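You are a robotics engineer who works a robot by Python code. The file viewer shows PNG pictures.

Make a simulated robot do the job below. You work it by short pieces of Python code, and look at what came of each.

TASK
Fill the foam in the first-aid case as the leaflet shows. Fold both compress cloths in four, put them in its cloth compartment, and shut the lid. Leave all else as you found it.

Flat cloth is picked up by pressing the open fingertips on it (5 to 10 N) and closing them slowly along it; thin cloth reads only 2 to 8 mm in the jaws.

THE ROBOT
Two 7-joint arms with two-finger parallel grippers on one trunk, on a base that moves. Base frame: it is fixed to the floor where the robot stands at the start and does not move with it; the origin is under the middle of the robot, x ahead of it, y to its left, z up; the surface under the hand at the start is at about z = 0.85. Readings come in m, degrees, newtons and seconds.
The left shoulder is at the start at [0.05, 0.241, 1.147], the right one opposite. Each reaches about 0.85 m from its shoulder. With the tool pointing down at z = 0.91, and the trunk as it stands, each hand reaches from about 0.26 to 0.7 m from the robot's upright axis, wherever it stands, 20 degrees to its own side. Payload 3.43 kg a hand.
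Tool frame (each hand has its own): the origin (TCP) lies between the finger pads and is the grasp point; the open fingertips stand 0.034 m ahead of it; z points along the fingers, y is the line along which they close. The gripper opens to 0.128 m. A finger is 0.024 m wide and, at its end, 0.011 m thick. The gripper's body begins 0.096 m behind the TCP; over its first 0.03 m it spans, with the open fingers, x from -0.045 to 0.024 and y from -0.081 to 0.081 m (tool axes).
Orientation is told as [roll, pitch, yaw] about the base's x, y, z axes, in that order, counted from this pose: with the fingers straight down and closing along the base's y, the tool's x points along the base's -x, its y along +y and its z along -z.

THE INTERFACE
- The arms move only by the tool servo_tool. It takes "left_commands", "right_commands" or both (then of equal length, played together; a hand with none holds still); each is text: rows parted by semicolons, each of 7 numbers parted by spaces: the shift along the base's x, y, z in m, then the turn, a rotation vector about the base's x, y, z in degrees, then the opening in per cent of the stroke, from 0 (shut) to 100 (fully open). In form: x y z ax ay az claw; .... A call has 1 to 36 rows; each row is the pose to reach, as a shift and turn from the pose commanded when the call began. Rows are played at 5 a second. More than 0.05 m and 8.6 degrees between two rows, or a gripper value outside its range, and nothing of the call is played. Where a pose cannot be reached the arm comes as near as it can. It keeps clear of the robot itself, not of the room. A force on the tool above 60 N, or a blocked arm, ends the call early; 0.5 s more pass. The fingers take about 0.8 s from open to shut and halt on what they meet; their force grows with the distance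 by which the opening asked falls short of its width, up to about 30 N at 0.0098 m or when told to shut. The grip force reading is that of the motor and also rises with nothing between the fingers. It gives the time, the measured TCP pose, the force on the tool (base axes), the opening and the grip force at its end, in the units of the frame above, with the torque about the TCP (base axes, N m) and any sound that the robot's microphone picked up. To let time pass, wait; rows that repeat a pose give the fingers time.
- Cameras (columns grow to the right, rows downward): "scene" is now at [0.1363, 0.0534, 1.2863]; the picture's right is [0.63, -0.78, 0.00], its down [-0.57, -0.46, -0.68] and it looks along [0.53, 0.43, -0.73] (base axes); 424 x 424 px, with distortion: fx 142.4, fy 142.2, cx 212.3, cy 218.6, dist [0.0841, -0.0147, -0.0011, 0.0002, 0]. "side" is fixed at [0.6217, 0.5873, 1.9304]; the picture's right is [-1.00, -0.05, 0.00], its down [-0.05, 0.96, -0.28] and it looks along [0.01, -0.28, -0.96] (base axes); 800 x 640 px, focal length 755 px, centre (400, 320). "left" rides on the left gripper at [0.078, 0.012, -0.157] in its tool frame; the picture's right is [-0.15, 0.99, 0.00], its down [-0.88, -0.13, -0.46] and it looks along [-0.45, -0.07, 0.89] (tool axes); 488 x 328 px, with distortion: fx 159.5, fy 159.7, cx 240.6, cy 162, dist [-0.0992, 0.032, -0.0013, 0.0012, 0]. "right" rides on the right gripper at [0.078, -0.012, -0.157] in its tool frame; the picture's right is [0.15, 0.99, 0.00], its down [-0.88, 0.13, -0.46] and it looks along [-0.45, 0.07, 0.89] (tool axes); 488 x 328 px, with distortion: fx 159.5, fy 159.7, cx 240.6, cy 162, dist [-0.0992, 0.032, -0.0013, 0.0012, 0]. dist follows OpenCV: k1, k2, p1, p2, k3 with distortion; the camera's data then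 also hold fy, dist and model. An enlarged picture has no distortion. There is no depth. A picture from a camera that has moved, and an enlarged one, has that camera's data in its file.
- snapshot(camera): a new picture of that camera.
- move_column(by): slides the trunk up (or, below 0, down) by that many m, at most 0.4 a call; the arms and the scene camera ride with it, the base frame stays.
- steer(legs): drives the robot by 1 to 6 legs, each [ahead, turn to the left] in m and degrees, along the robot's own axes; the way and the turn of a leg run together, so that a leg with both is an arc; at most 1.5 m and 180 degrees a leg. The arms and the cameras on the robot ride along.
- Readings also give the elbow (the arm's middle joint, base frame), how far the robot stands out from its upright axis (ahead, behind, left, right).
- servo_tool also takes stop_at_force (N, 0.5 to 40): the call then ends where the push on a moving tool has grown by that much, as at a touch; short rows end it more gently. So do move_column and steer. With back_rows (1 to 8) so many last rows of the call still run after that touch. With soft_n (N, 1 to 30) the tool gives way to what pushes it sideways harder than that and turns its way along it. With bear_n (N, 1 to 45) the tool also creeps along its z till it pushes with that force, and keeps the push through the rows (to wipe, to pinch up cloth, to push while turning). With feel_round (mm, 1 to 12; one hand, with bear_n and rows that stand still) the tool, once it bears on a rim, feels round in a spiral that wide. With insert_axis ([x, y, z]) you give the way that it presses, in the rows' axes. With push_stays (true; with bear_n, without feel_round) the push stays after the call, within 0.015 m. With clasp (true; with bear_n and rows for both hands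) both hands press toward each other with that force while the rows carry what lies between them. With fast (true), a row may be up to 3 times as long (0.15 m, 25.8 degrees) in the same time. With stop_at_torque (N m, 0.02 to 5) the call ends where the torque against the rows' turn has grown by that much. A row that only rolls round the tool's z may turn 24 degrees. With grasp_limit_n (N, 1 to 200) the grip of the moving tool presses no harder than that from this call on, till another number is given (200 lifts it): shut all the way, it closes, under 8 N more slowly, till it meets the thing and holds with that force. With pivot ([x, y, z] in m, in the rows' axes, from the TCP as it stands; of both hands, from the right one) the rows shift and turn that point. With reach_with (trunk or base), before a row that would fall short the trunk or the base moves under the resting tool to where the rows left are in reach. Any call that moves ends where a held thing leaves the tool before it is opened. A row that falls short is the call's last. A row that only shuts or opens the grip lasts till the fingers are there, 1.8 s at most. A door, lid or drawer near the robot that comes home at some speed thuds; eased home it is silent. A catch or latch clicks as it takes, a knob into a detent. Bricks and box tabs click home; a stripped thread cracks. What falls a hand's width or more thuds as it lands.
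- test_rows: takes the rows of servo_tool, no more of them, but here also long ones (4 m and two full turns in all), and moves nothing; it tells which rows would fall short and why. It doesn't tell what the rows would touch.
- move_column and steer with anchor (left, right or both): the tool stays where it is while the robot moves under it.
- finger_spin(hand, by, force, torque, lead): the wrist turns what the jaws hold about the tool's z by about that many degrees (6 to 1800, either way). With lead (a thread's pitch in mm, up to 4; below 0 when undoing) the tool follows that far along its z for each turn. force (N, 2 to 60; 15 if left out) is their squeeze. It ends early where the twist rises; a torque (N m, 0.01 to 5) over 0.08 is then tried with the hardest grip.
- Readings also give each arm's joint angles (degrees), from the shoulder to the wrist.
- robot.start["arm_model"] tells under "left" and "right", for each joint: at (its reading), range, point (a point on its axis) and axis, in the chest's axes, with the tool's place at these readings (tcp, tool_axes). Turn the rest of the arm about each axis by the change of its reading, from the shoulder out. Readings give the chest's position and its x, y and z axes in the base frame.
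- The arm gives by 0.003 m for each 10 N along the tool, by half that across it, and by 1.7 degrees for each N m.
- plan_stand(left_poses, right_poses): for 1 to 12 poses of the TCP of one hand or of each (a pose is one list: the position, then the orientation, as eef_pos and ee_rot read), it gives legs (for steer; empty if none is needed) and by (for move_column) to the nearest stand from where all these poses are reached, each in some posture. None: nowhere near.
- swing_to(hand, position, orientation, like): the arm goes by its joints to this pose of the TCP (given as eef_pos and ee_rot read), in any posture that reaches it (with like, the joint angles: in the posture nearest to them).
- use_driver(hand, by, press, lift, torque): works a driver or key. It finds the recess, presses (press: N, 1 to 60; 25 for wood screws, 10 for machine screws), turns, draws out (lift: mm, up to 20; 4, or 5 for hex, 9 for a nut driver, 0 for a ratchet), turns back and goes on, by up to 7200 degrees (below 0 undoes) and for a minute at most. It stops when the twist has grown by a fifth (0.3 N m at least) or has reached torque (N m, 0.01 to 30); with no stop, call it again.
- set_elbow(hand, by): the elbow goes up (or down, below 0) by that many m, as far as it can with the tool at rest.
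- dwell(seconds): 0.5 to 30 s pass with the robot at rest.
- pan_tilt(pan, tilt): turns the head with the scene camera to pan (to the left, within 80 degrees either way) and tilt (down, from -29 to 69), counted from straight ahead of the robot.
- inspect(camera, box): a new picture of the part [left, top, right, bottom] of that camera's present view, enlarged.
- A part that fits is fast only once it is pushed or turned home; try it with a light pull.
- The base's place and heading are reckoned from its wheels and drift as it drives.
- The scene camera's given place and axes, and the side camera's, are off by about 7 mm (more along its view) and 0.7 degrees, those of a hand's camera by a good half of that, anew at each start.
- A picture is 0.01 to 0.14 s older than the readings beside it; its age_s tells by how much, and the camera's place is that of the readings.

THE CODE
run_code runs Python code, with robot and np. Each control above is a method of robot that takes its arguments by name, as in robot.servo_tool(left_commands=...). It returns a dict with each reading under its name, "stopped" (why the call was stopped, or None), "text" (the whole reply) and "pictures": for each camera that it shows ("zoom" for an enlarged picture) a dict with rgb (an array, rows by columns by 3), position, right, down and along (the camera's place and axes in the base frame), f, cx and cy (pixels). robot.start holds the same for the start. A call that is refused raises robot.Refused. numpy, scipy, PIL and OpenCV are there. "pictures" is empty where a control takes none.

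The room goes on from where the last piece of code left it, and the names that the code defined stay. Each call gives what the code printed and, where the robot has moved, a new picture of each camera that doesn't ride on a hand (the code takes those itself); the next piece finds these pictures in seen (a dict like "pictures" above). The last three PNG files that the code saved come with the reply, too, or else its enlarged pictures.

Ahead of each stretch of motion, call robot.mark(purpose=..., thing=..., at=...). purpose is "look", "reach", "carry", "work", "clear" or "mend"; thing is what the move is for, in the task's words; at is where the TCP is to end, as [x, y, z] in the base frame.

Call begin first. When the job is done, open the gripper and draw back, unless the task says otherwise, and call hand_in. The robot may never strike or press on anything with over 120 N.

Request:
begin()

```text
The code runs in /workdir/runs/start0.
time_s: 0.0
left_eef_pos: [0.4061, 0.4539, 1.057]
left_ee_rot: [0.0, 0.0, 0.0]
left_force: [0.0, 0.0, 0.0]
left_ft_torque: [0.0, 0.0, 0.0]
left_width: 0.128
left_grasp_force: 0.1
left_joint angles: [-14.4, 121.2, 15.6, 95.6, 119.9, -86.3, 12.8]
left_elbow: [0.11, 0.504, 1.302]
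right_eef_pos: [0.3724, -0.0124, 1.0332]
right_ee_rot: [0.0, 0.1, -0.1]
right_force: [0.0, 0.0, 0.0]
right_ft_torque: [0.0, 0.0, 0.0]
right_width: 0.128
right_grasp_force: 0.2
right_joint angles: [99.7, 15.4, -78.0, 102.3, -77.5, 102.0, -90.7]
right_elbow: [0.349, -0.305, 1.202]
trunk travel left (down, up): [-0.319, 0.082]
robot x, y, heading: [0.0021, -0.0008, 0.0]
stands out: [0.45, 0.28, 0.57, 0.36]
chest position: [0.0, 0.0, 1.1473]
chest axes: [[1.0, 0.0, 0.0], [0.0, 1.0, 0.0], [0.0, 0.0, 1.0]]
head pan, tilt: [38.9, 47.0]
at 0 s; pictures: scene, side
```

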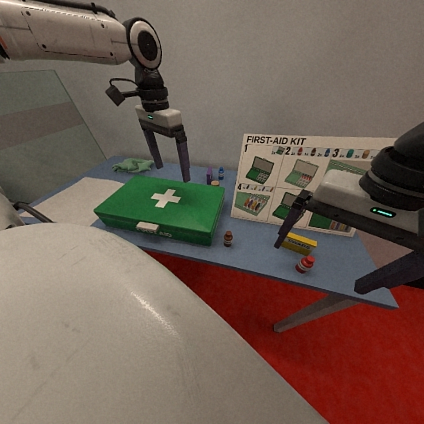

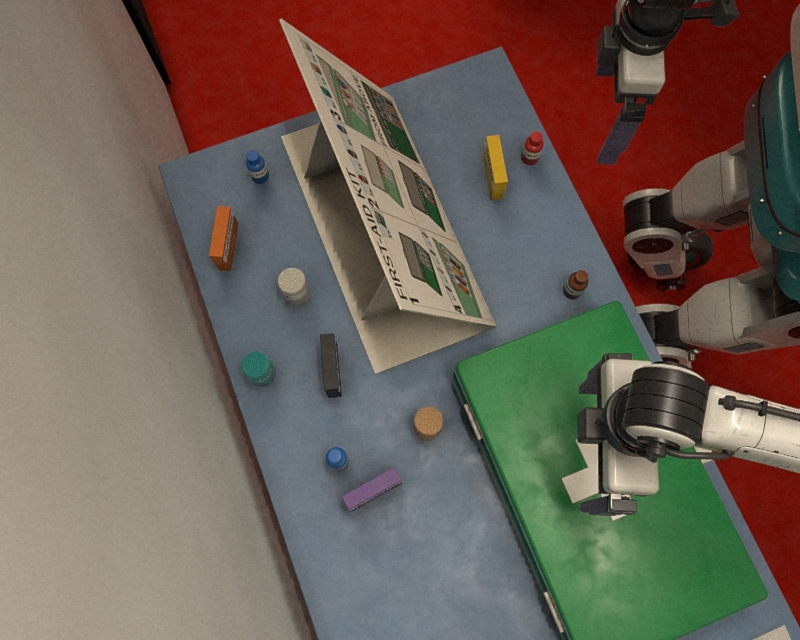

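```python
from PIL import Image
import cv2, os
print(os.getcwd())
print(robot.start.keys())
print({k:v for k,v in robot.start['pictures']['scene'].items() if k!='rgb'})
print({k:v for k,v in robot.start['pictures']['side'].items() if k!='rgb'})
print(robot.start['arm_model'])
def sv(p,name,s=1):
    a=p['rgb'] if isinstance(p,dict) else p
    im=Image.fromarray(np.asarray(a).astype(np.uint8))
    if s!=1: im=im.resize((int(im.width*s),int(im.height*s)),Image.LANCZOS)
    im.save(name)
r=robot.inspect(camera='scene',box=[225,120,385,250])
print(r['text'])
sv(r['pictures']['zoom'],'a.png')
r=robot.snapshot(camera='right'); sv(r['pictures']['right'],'b.png',2)
r=robot.snapshot(camera='left'); sv(r['pictures']['left'],'c.png',2)
```

```text
/workdir/runs/start0
dict_keys(['stopped', 'text', 'time_s', 'left_eef_pos', 'left_ee_rot', 'left_force', 'left_ft_torque', 'left_width', 'left_grasp_force', 'left_joint angles', 'left_elbow', 'right_eef_pos', 'right_ee_rot', 'right_force', 'right_ft_torque', 'right_width', 'right_grasp_force', 'right_joint angles', 'right_elbow', 'trunk travel left (down, up)', 'robot x, y, heading', 'stands out', 'chest position', 'chest axes', 'head pan, tilt', 'pictures', 'arm_model'])
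{'position': array([0.1363, 0.0534, 1.2863]), 'right': array([ 0.6274, -0.7787,  0.    ]), 'down': array([-0.5695, -0.4588, -0.682 ]), 'along': array([ 0.5311,  0.4279, -0.7313]), 'f': 142.4, 'cx': 212.3, 'cy': 218.6, 'fy': 142.2, 'dist': array([ 0.0841, -0.0147, -0.0011,  0.0002,  0.    ]), 'model': 'radial', 'age_s': 0.098}
{'position': array([0.6217, 0.5873, 1.9304]), 'right': array([-0.9986, -0.0523,  0.    ]), 'down': array([-0.0501,  0.9574, -0.2845]), 'along': array([ 0.0149, -0.2841, -0.9587]), 'f': 755.2, 'cx': 400.0, 'cy': 320.0, 'age_s': 0.073}
{'left': {'at': [-14.38, 121.18, 15.61, 95.56, 119.89, -86.27, 12.83], 'range': [[-66.0, 170.0], [-23.0, 147.0], [-147.0, 147.0], [2.0, 144.0], [-164.0, 164.0], [-115.0, 115.0], [-172.0, 172.0]], 'point': [[0.05, 0.1768, 0.0], [0.05, 0.2412, 0.0], [0.062, 0.3207, 0.0466], [0.1097, 0.5036, 0.1551], [0.2075, 0.4991, 0.1589], [0.406, 0.4539, 0.1457], [0.4061, 0.4539, 0.0907]], 'axis': [[0.0, -1.0, 0.0], [0.9687, 0.0, -0.2483], [-0.1286, -0.8556, -0.5015], [0.056, 0.4986, -0.865], [-0.973, 0.2216, 0.0647], [-0.2221, -0.975, -0.0003], [-0.0005, -0.0002, 1.0]], 'slides': [False, False, False, False, False, False, False], 'tcp': [0.4061, 0.4539, -0.0903], 'tool_axes': [[-1.0, 0.0, -0.0005], [0.0, 1.0, 0.0002], [0.0005, 0.0002, -1.0]]}, 'right': {'at': [99.66, 15.41, -78.0, 102.3, -77.47, 102.02, -90.73], 'range': [[-66.0, 170.0], [-23.0, 147.0], [-147.0, 147.0], [2.0, 144.0], [-164.0, 164.0], [-115.0, 115.0], [-172.0, 172.0]], 'point': [[0.05, -0.1767, 0.0], [0.05, -0.2411, 0.0], [0.1384, -0.2659, 0.015], [0.349, -0.3047, 0.0551], [0.3699, -0.2119, 0.0793], [0.3727, -0.0124, 0.1219], [0.3726, -0.0124, 0.0669]], 'axis': [[0.0, -1.0, 0.0], [0.1678, 0.0, -0.9858], [0.9504, -0.2657, 0.1617], [-0.2186, -0.2005, 0.955], [0.0138, 0.9779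, 0.2084], [-0.9999, 0.0138, 0.0012], [-0.0012, 0.0002, -1.0]], 'slides': [False, False, False, False, False, False, False], 'tcp': [0.3724, -0.0124, -0.1141], 'tool_axes': [[-1.0, 0.0012, 0.0012], [0.0012, 1.0, 0.0002], [-0.0012, 0.0002, -1.0]]}}
2.88 times; it has an f, cx and cy of its own
at 0 s; pictures: a.png, b.png, c.png
```

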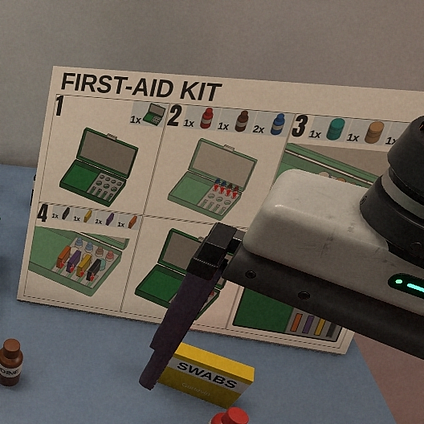

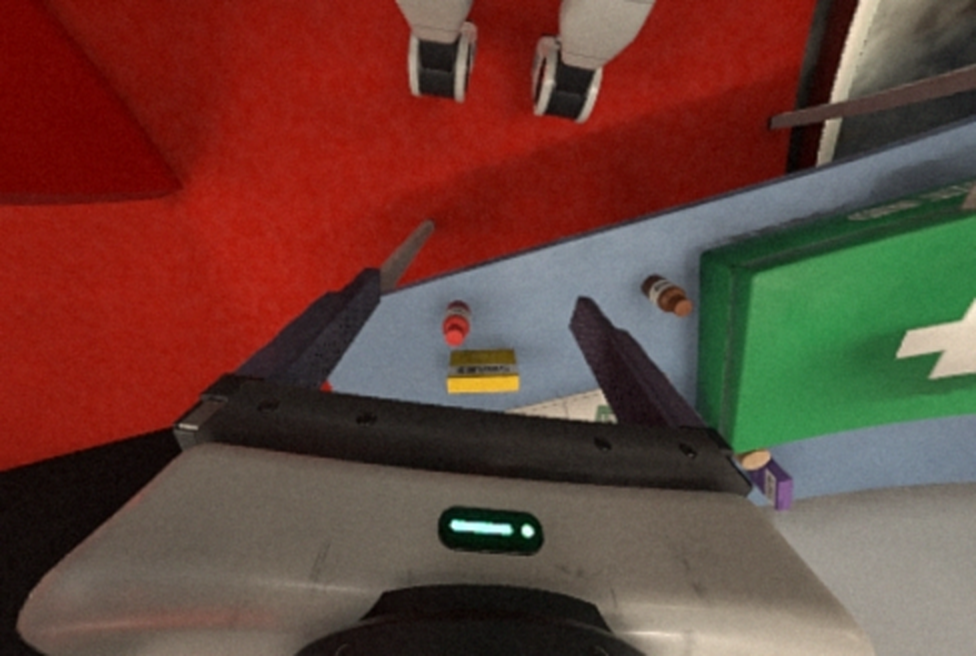

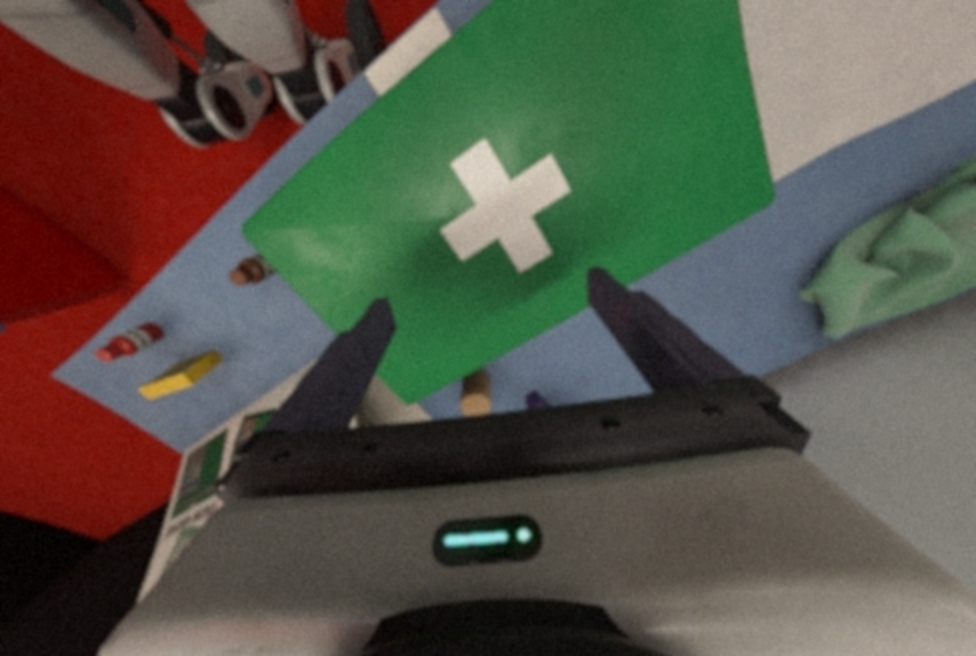

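```python
r=robot.inspect(camera='scene',box=[235,135,315,215]); sv(r['pictures']['zoom'],'a.png',2)
r=robot.inspect(camera='scene',box=[20,120,180,280]); sv(r['pictures']['zoom'],'b.png',2)
r=robot.inspect(camera='side',box=[260,0,560,380]); sv(r['pictures']['zoom'],'c.png',1.3)
```

```text
at 0 s; pictures: a.png, b.png, c.png
```

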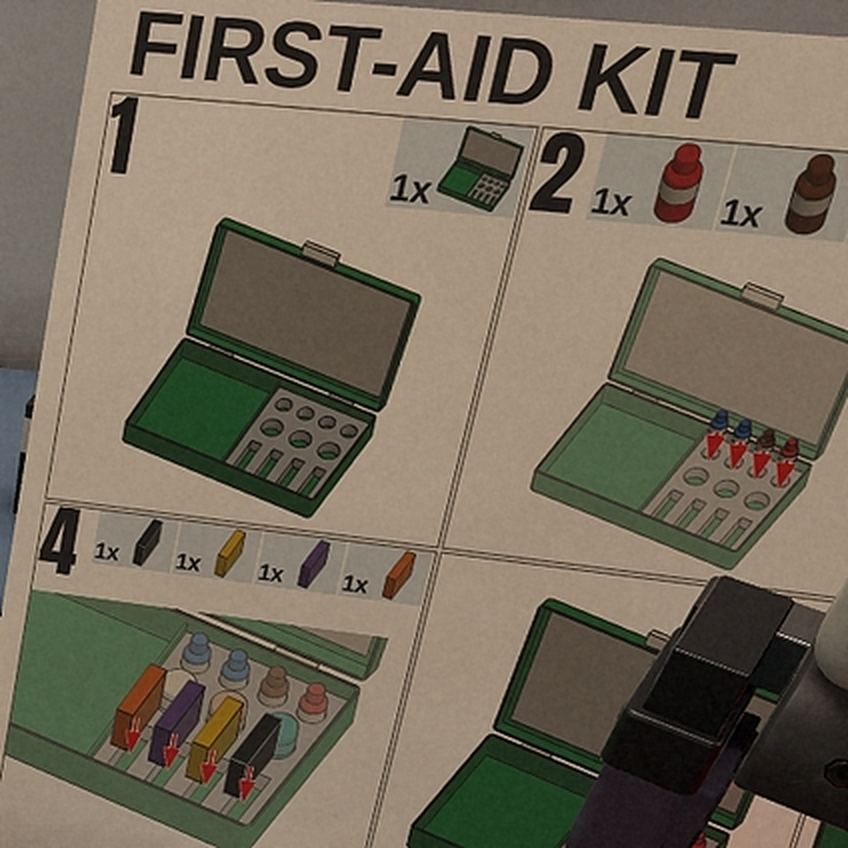

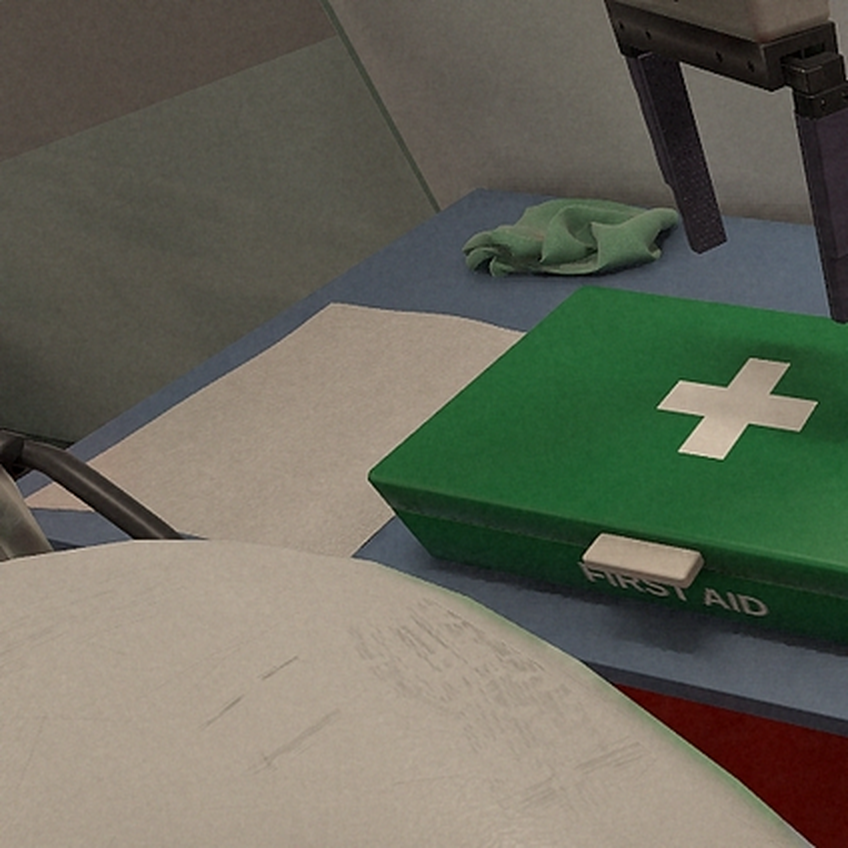

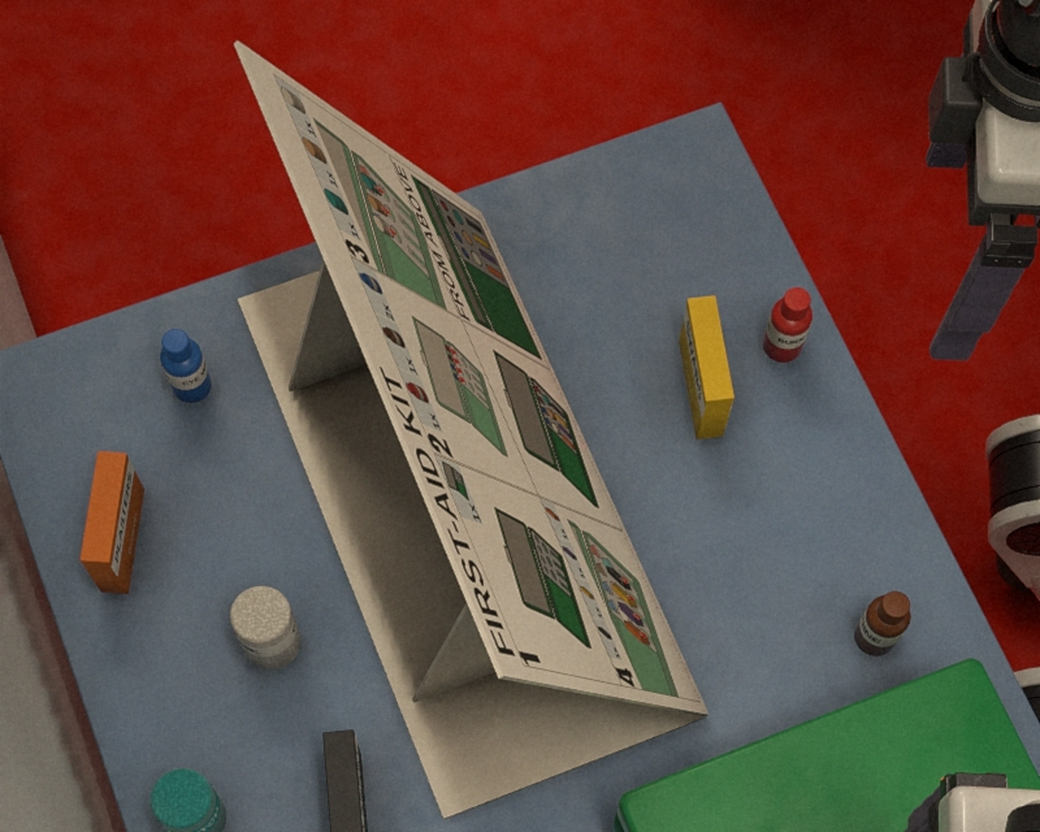

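```python
from scipy.spatial.transform import Rotation as Rot
def ray(p,u,v):
    f=p['f']; fy=p.get('fy',f)
    if 'dist' in p and p['dist'] is not None:
        K=np.array([[f,0,p['cx']],[0,fy,p['cy']],[0,0,1.]])
        xy=cv2.undistortPointsIter(np.array([[[u,v]]],float),K,np.array(p['dist'],float),None,None,(3,200,1e-10))[0,0]
    else: xy=np.array([(u-p['cx'])/f,(v-p['cy'])/fy])
    d=xy[0]*np.array(p['right'])+xy[1]*np.array(p['down'])+np.array(p['along'])
    return np.array(p['position'],float), d/np.linalg.norm(d)
def onz(p,u,v,z):
    o,d=ray(p,u,v); return o+d*(z-o[2])/d[2]
def proj(p,X):
    X=np.atleast_2d(np.array(X,float))-np.array(p['position'])
    c=np.stack([X@np.array(p['right']),X@np.array(p['down']),X@np.array(p['along'])],1)
    f=p['f']; fy=p.get('fy',f)
    K=np.array([[f,0,p['cx']],[0,fy,p['cy']],[0,0,1.]])
    dist=np.array(p['dist'],float) if ('dist' in p and p['dist'] is not None) else np.zeros(5)
    uv,_=cv2.projectPoints(c,np.zeros(3),np.zeros(3),K,dist)
    return uv.reshape(-1,2)
def tri(*obs):
    A=np.zeros((3,3));b=np.zeros(3);R=[]
    for p,u,v in obs:
        o,d=ray(p,u,v); M=np.eye(3)-np.outer(d,d); A+=M; b+=M@o; R.append((o,M))
    X=np.linalg.solve(A,b)
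    return X,[round(float(np.linalg.norm(M@(X-o))),4) for o,M in R]
np.set_printoptions(precision=4,suppress=True,linewidth=160)
S0=robot.start['pictures']['scene']; D0=robot.start['pictures']['side']
L0=robot.snapshot(camera='left')['pictures']['left']; R0=robot.snapshot(camera='right')['pictures']['right']
sv(S0,'a.png',3)
print('red top',tri((S0,310,258),(D0,536,137),(R0,227.5,169)))
print('brown top',tri((S0,229,232),(D0,581,276),(R0,341.5,154.5)))
print('lid corner fr',tri((S0,212,233),(D0,617,301),(L0,122,116)))
print('lid corner br',tri((S0,225,187),(D0,456,365),(L0,207,201)))
print('lid corner fl',tri((S0,94,211),(D0,767,596)))
print('table corner',tri((S0,399,306),(D0,501,47),(L0,26,188)))
```

```text
red top (array([ 0.4507, -0.0239,  0.9161]), [0.0084, 0.0112, 0.0029])
brown top (array([0.3895, 0.197 , 0.9092]), [0.0086, 0.0114, 0.0035])
lid corner fr (array([0.3443, 0.2362, 0.9222]), [0.0109, 0.0128, 0.0028])
lid corner br (array([0.5655, 0.345 , 0.9272]), [0.0126, 0.009, 0.005])
lid corner fl (array([0.1635, 0.6235, 0.9187]), [0.0067, 0.0067])
table corner (array([ 0.5009, -0.225 ,  0.8531]), [0.0132, 0.0104, 0.0069])
at 0 s; pictures: a.png
```

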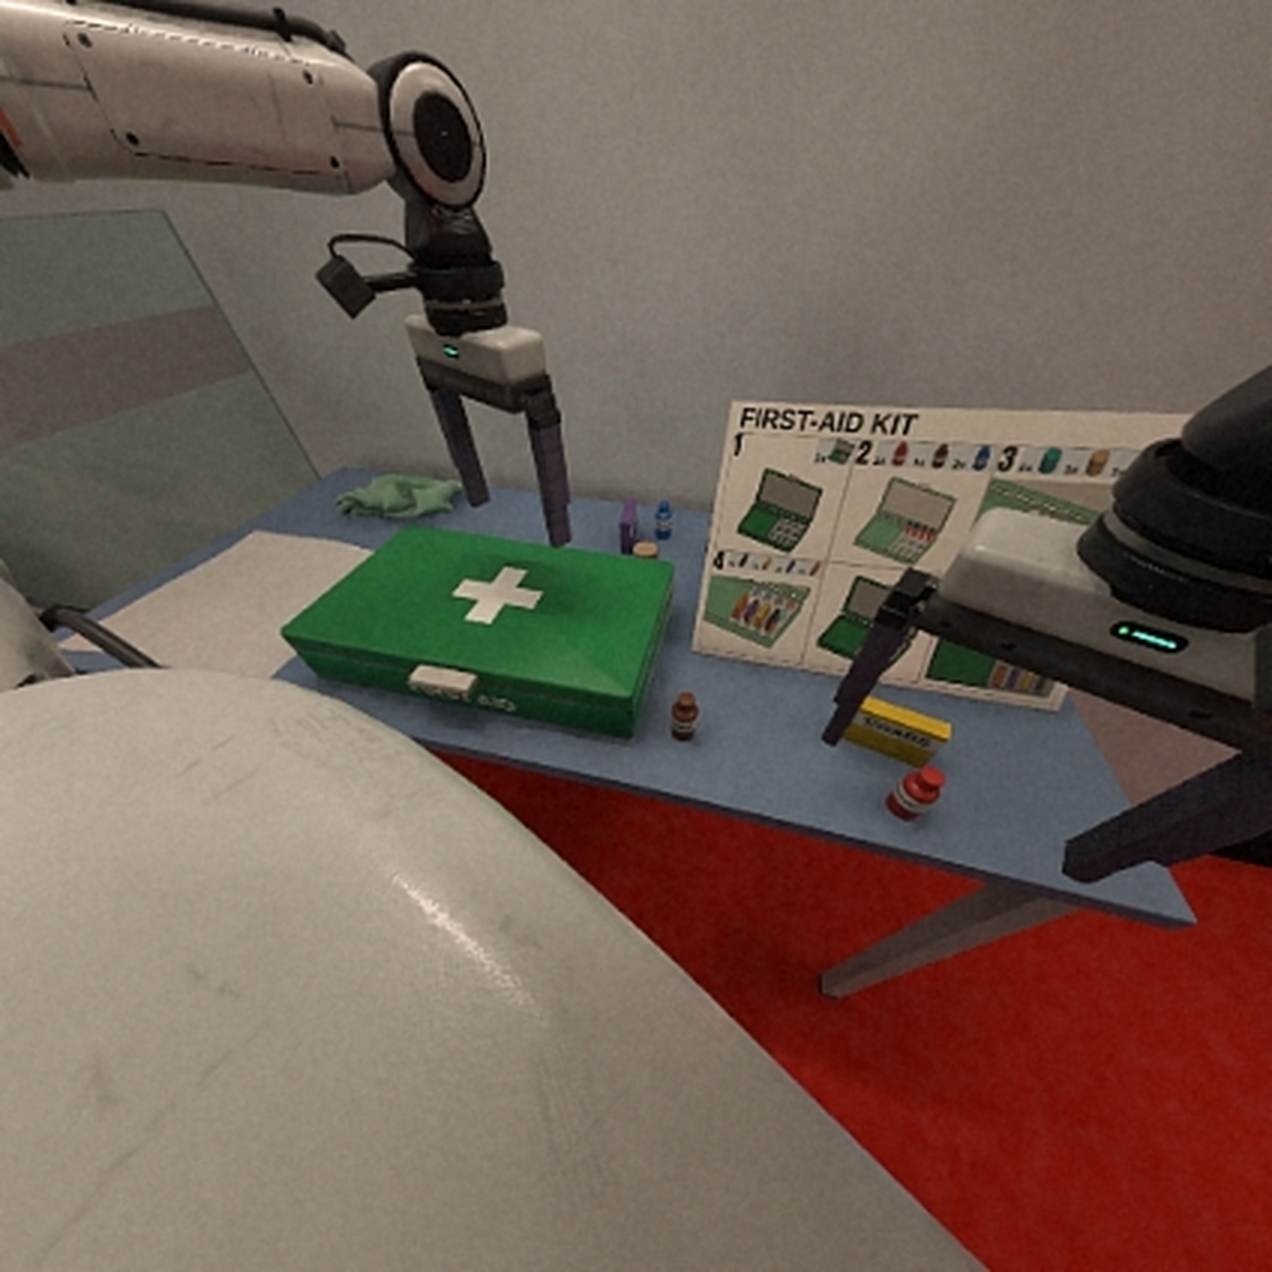

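```python
for nm,uv in dict(tFR=(501,47),tBR=(160,166),tB2=(318,639),tF2=(799,631),lf_footR=(388,92),lf_footL=(495,325),lf_bL=(376,373),lf_bR=(282,136)).items():
    print(nm,onz(D0,*uv,0.85))
print('leaflet top L',tri((S0,244,134),(D0,404,303)))
for nm,uv,z in [('blue1',(255,159),.91),('orange',(221,236),.9),('white',(291,280),.9),('teal',(256,366),.9),('black',(329,363),.9),('tan',(428,420),.9),('blue2',(336,457),.91),('purple',(372,491),.9),('yellow',(497,160),.9),('red',(536,137),.91),('brown',(581,276),.91)]:
    print(nm,onz(D0,*uv,z))
for nm,uv in dict(tFR=(399,306),tBL=(113,156),tF=(140,248),cl1=(85,177),cl2=(17,216),green=(133,165)).items():
    print('scene',nm,onz(S0,*uv,0.85))
def topview(p,x0,x1,y0,y1,z,res=0.002,T=None):
    # picture up = +x, left = +y
    xs=np.arange(x1,x0,-res); ys=np.arange(y1,y0,-res)
    X,Y=np.meshgrid(xs,ys,indexing='ij')
    P=np.stack([X.ravel(),Y.ravel(),np.full(X.size,z)],1)
    if T is not None: P=T(P)
    Q=P-np.array(p['position'])
    c=np.stack([Q@np.array(p['right']),Q@np.array(p['down']),Q@np.array(p['along'])],1)
    ok=c[:,2]>0.02
    x=c[:,0]/np.maximum(c[:,2],0.02); y=c[:,1]/np.maximum(c[:,2],0.02)
    if 'dist' in p and p['dist'] is not None:
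        k1,k2,p1,p2,k3=p['dist']; r2=x*x+y*y
        ok&=r2<4.6
        s=1+k1*r2+k2*r2**2+k3*r2**3
        x,y=x*s+2*p1*x*y+p2*(r2+2*x*x), y*s+p1*(r2+2*y*y)+2*p2*x*y
    u=(x*p['f']+p['cx']); v=(y*p.get('fy',p['f'])+p['cy'])
    u[~ok]=-10; v[~ok]=-10
    return cv2.remap(np.asarray(p['rgb']).astype(np.uint8),u.reshape(X.shape).astype(np.float32),v.reshape(X.shape).astype(np.float32),cv2.INTER_CUBIC)
a=topview(S0,-0.3,1.2,-0.4,1.5,0.85); sv(a,'a.png')
a=topview(D0,-0.3,1.2,-0.4,1.5,0.85); sv(a,'b.png')
a=topview(L0,-0.3,1.2,-0.4,1.5,0.85); sv(a,'c.png')
```

```text
tFR [ 0.4948 -0.2171  0.85  ]
tBR [1.0325 0.0323 0.85  ]
tB2 [0.724  0.7135 0.85  ]
tF2 [0.0861 0.6702 0.85  ]
lf_footR [ 0.6785 -0.1211  0.85  ]
lf_footL [0.4968 0.2675 0.85  ]
lf_bL [0.6693 0.3497 0.85  ]
lf_bR [ 0.8442 -0.0313  0.85  ]
leaflet top L (array([0.6335, 0.3209, 1.1151]), [0.005, 0.005])
blue1 [0.8686 0.044  0.91  ]
orange [0.9075 0.1669 0.9   ]
white [0.7983 0.2299 0.9   ]
teal [0.8352 0.3595 0.9   ]
black [0.7337 0.3498 0.9   ]
tan [0.592  0.4226 0.9   ]
blue2 [0.713  0.4803 0.91  ]
purple [0.6626 0.5215 0.9   ]
yellow [0.5039 0.0211 0.9   ]
red [ 0.4465 -0.0154  0.91  ]
brown [0.3818 0.2056 0.91  ]
scene tFR [ 0.5122 -0.243   0.85  ]
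scene tBL [0.4817 1.1702 0.85  ]
scene tF [0.1886 0.4156 0.85  ]
scene cl1 [0.263  1.0275 0.85  ]
scene cl2 [-0.0126  0.9067  0.85  ]
scene green [0.4981 0.9702 0.85  ]
at 0 s; pictures: a.png, b.png, c.png
```

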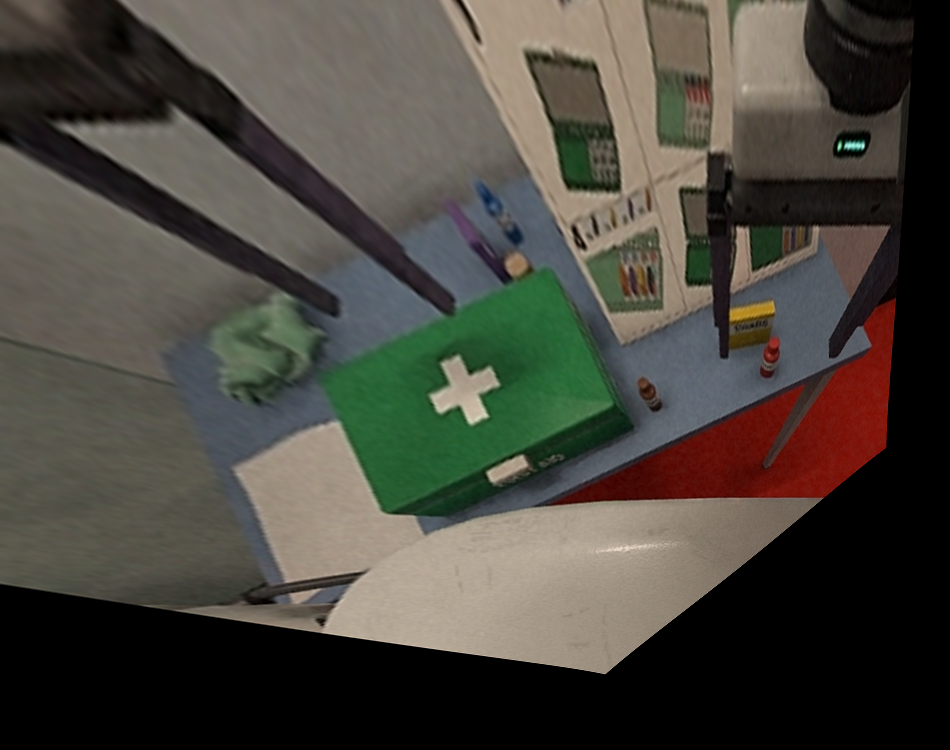

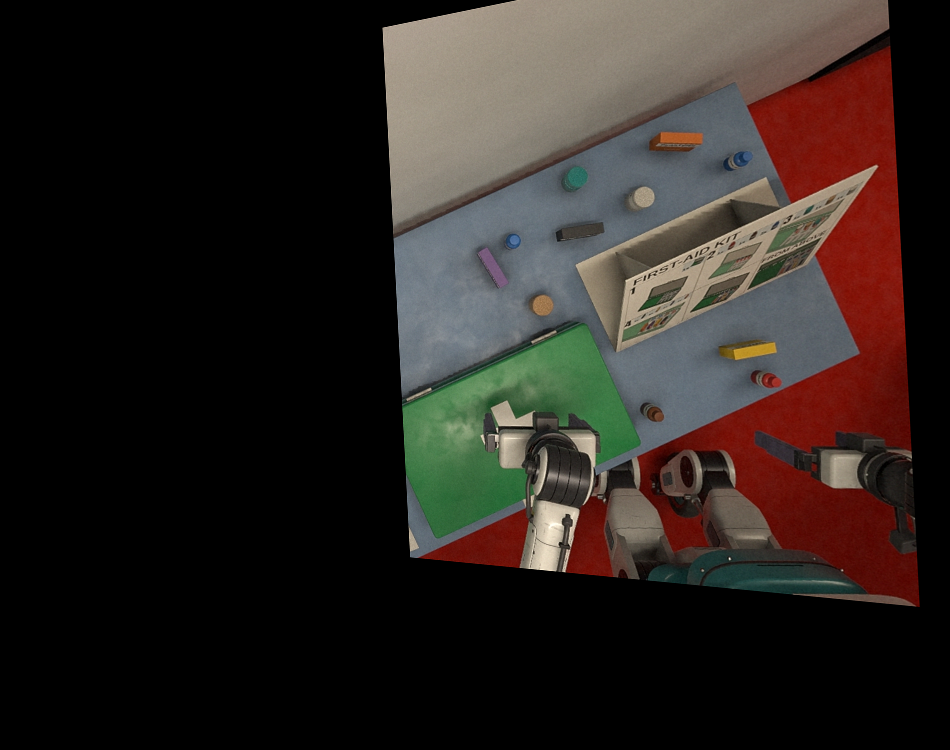

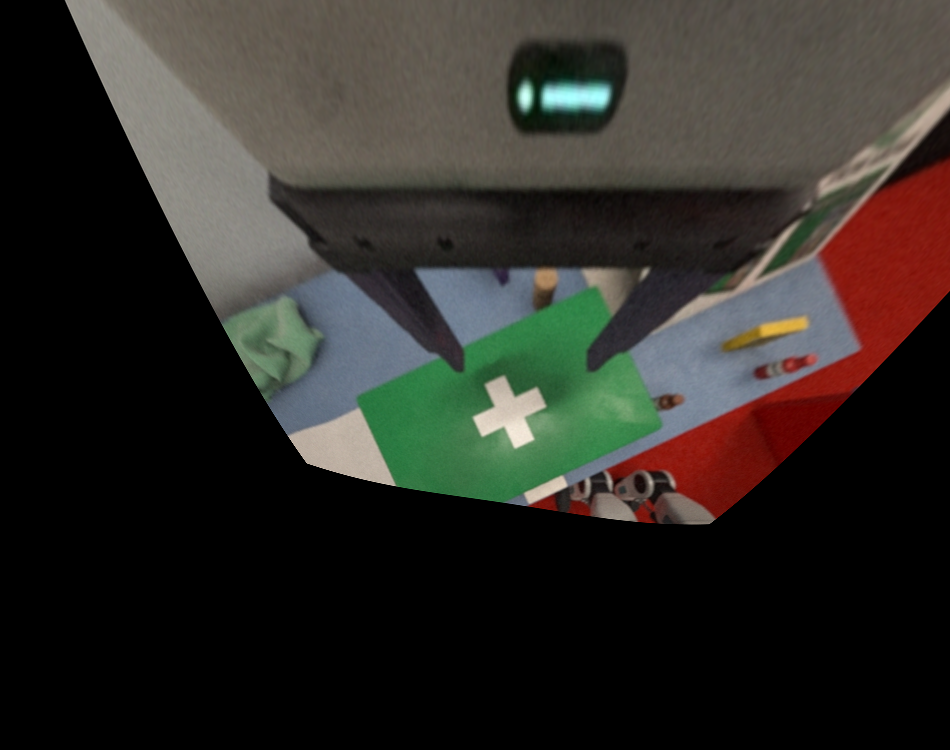

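```python
TH=np.radians(24.8); O=np.array([0.4948,-0.2171,0])
U=np.array([np.cos(TH),np.sin(TH),0]); V=np.array([-np.sin(TH),np.cos(TH),0]); Z=np.array([0,0,1.])
def t2b(p): p=np.array(p,float); return O+p[...,0:1]*U+p[...,1:2]*V+p[...,2:3]*Z
def b2t(p): p=np.array(p,float)-O; return np.stack([p@U,p@V,p@Z],-1)
r=robot.inspect(camera='scene',box=[0,60,160,220]); Zs=r['pictures']['zoom']; sv(Zs,'a.png',2)
r=robot.inspect(camera='side',box=[560,0,800,400]); Zd=r['pictures']['zoom']; sv(Zd,'b.png',1.3)
r=robot.inspect(camera='side',box=[150,130,470,540]); Zd2=r['pictures']['zoom']; sv(Zd2,'c.png',1.5)
print(Zd['rgb'].shape,Zd2['rgb'].shape)
for uv in [(55,70),(106,158),(0,71),(0,198),(5,199)]:
    o,d=ray(S0,*uv); print(uv,b2t(o),b2t(d+O), b2t(onz(S0,*uv,0.0)))
```

```text
(640, 800, 3) (640, 800, 3)
(55, 70) [-0.212   0.3959  1.2863] [ 0.6405  0.7661 -0.0526] [15.4542 19.1352  0.    ]
(106, 158) [-0.212   0.3959  1.2863] [ 0.6008  0.7176 -0.3522] [1.9823 3.0167 0.    ]
(0, 71) [-0.212   0.3959  1.2863] [ 0.522   0.8513 -0.0533] [12.3735 20.9215  0.    ]
(0, 198) [-0.212   0.3959  1.2863] [ 0.2525  0.8891 -0.3817] [0.6389 3.3923 0.    ]
(5, 199) [-0.212   0.3959  1.2863] [ 0.2577  0.8842 -0.3896] [0.639  3.3156 0.    ]
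at 0 s; pictures: a.png, b.png, c.png
```

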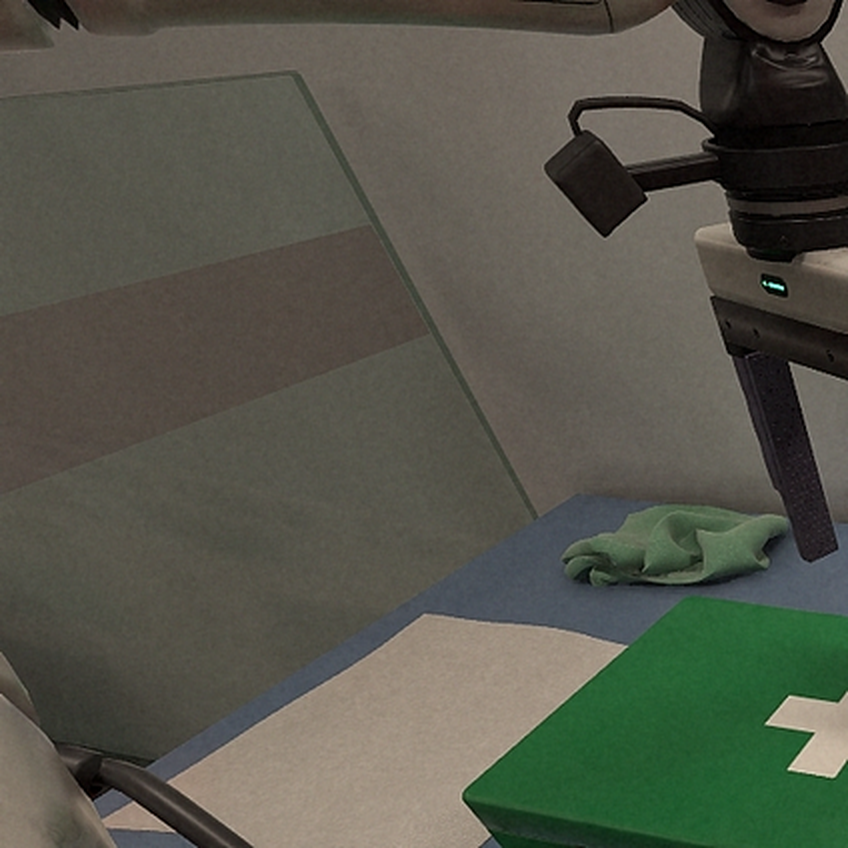

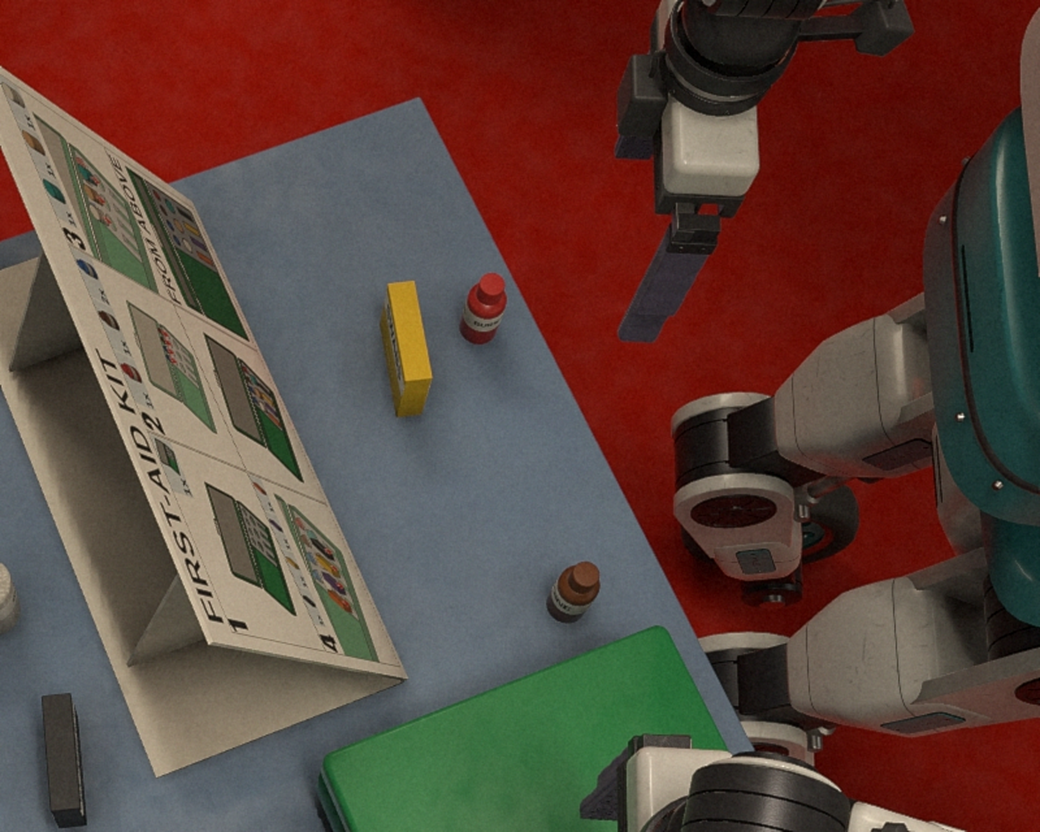

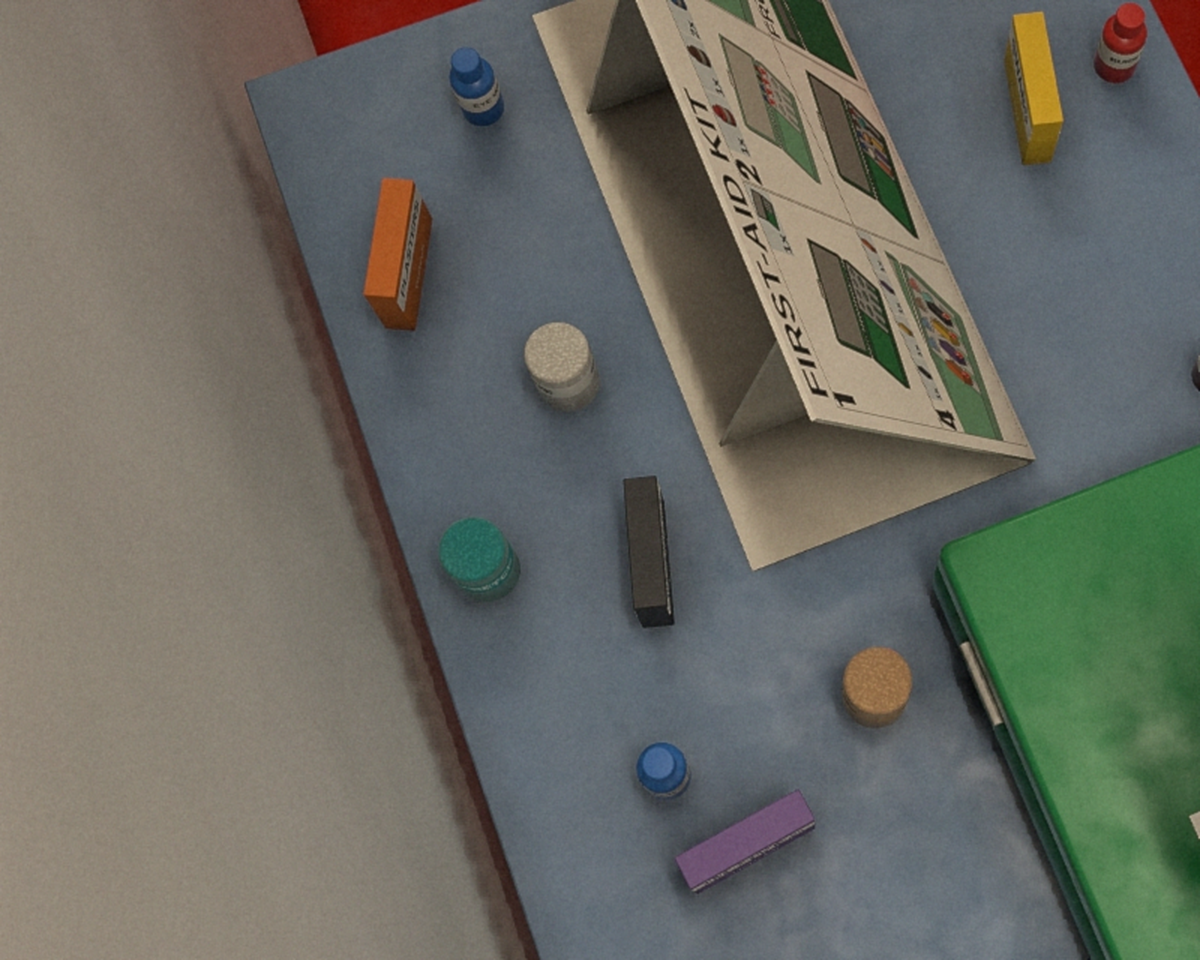

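```python
import time
STATE=dict(robot.start); STAND=0
PICS={}
def keep(p,cam,name):
    p=dict(p); p['cam']=cam; p['stand']=STAND; p['name']=name
    p['state']={k:v for k,v in STATE.items() if k not in('pictures','text','arm_model')}
    PICS[name]=p; return p
def zoom(cam,box,name):
    r=robot.inspect(camera=cam,box=[int(round(b)) for b in box]); return keep(r['pictures']['zoom'],cam,name)
def snap(cam,name):
    r=robot.snapshot(camera=cam); return keep(r['pictures'][cam],cam,name)
def grid(p,name,s=2,step=50,pts=None,gain=1.0):
    a=np.asarray(p['rgb'] if isinstance(p,dict) else p).astype(np.float32)
    a=np.clip(a*gain,0,255).astype(np.uint8)
    a=cv2.resize(a,None,fx=s,fy=s,interpolation=cv2.INTER_CUBIC)
    if pts is not None:
        for q in pts:
            cv2.drawMarker(a,(int(round((q[0]+.5)*s-.5)),int(round((q[1]+.5)*s-.5))),(255,0,255),cv2.MARKER_CROSS,9,1)
    Image.fromarray(a).save(name)
p=zoom('scene',[125,170,205,250],'s0_cross'); grid(p,'a.png')
print({k:v for k,v in p.items() if k not in('rgb','state')})
p=zoom('left',[170,10,320,150],'l0_cross'); grid(p,'b.png')
print({k:v for k,v in p.items() if k not in('rgb','state')})
p=zoom('side',[540,380,740,540],'d0_cross'); grid(p,'c.png',1)
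print({k:v for k,v in p.items() if k not in('rgb','state')})
```

```text
{'position': array([0.1363, 0.0534, 1.2863]), 'right': array([ 0.6274, -0.7787,  0.    ]), 'down': array([-0.5695, -0.4588, -0.682 ]), 'along': array([ 0.5311,  0.4279, -0.7313]), 'f': 759.3, 'cx': 457.5, 'cy': 256.7, 'age_s': 0.098, 'cam': 'scene', 'stand': 0, 'name': 's0_cross'}
{'position': array([0.328 , 0.4648, 1.2141]), 'right': array([0.1474, 0.9891, 0.0005]), 'down': array([ 0.8802, -0.1314,  0.456 ]), 'along': array([ 0.451 , -0.0667, -0.89  ]), 'f': 344.6, 'cx': 234.4, 'cy': 353.2, 'age_s': 0.071, 'cam': 'left', 'stand': 0, 'name': 'l0_cross'}
{'position': array([0.6217, 0.5873, 1.9304]), 'right': array([-0.9986, -0.0523,  0.    ]), 'down': array([-0.0501,  0.9574, -0.2845]), 'along': array([ 0.0149, -0.2841, -0.9587]), 'f': 3021.0, 'cx': -560.0, 'cy': -240.0, 'age_s': 0.073, 'cam': 'side', 'stand': 0, 'name': 'd0_cross'}
at 0 s; pictures: a.png, b.png, c.png
```

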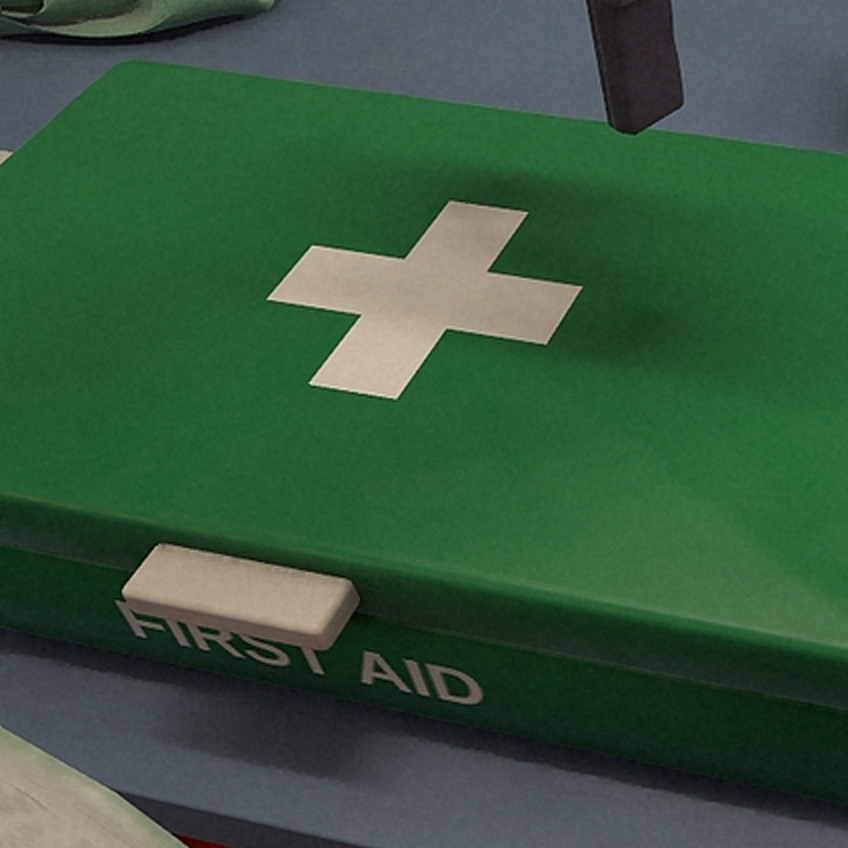

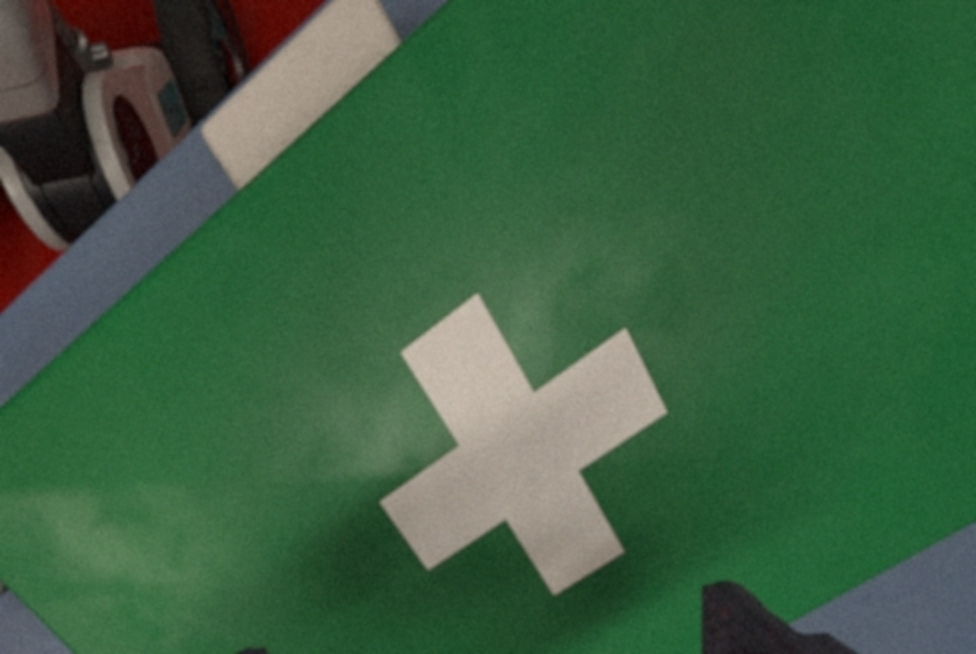

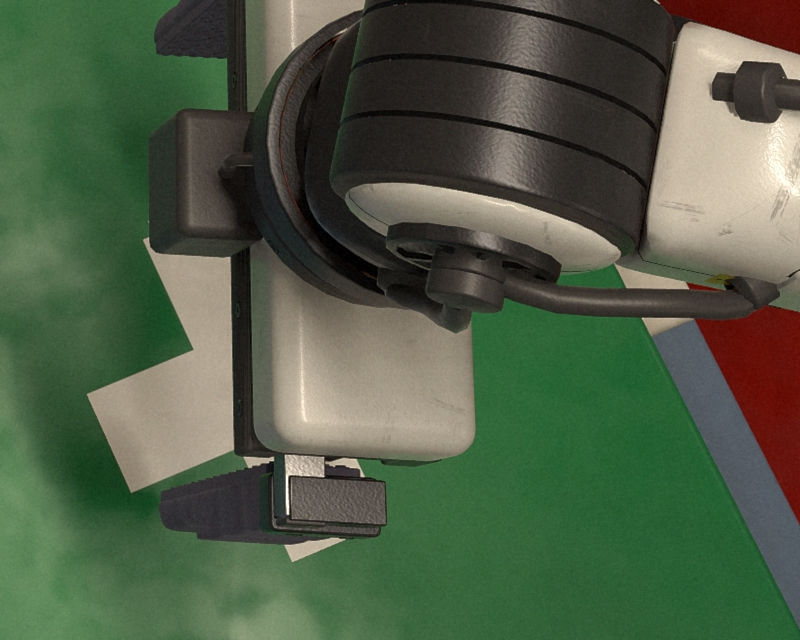

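```python
OBS=[]  # (picname, landmark, u, v, sigma_px)
def refine(p,u,v,win=4):
    g=cv2.cvtColor(np.asarray(p['rgb']).astype(np.uint8),cv2.COLOR_RGB2GRAY).astype(np.float32)
    g=cv2.GaussianBlur(g,(0,0),0.8)
    c=cv2.cornerSubPix(g,np.array([[[u,v]]],np.float32),(win,win),(-1,-1),(3,50,0.01))[0,0]
    return (float(c[0]),float(c[1])) if np.hypot(c[0]-u,c[1]-v)<2.5 else (u,v)
def add(pic,s,pts,ref=False,sig=0.7):
    global OBS
    for k,(u,v) in pts.items():
        u=(u+.5)/s-.5; v=(v+.5)/s-.5
        if ref: u,v=refine(PICS[pic],u,v)
        OBS=[o for o in OBS if not(o[0]==pic and o[1]==k)]
        OBS.append((pic,k,u,v,sig))
add('s0_cross',2,dict(xBL=(449,201),xBR=(528,212),xiBR=(487,272),xRB=(583,286),xRF=(546,345),xiFR=(447,329),xFR=(397,399),xFL=(309,385),xiFL=(361,314),xLF=(267,299),xLB=(313,245),xiBL=(406,259)),True)
add('l0_cross',2,dict(xFR=(401,353),xFL=(478,292),xiFL=(534,391),xLF=(626,328),xLB=(667,411),xiBL=(581,470),xBL=(625,550),xBR=(555,595),xiBR=(506,520),xRB=(429,570),xRF=(380,502),xiFR=(458,445)),True)
add('d0_cross',1,dict(xBR=(87,394),xBL=(131,492),xiBR=(193,349),xRB=(143,239),xLB=(293,561)),True,1.5)
p=zoom('scene',[215,190,325,300],'s0_items'); grid(p,'a.png',2,gain=1.3)
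p=zoom('right',[200,110,370,220],'r0_items'); grid(p,'b.png',2,gain=1.3)
p=zoom('side',[440,110,660,340],'d0_items'); grid(p,'c.png',1.3,gain=1.3)
```

```text
at 0 s; pictures: a.png, b.png, c.png
```

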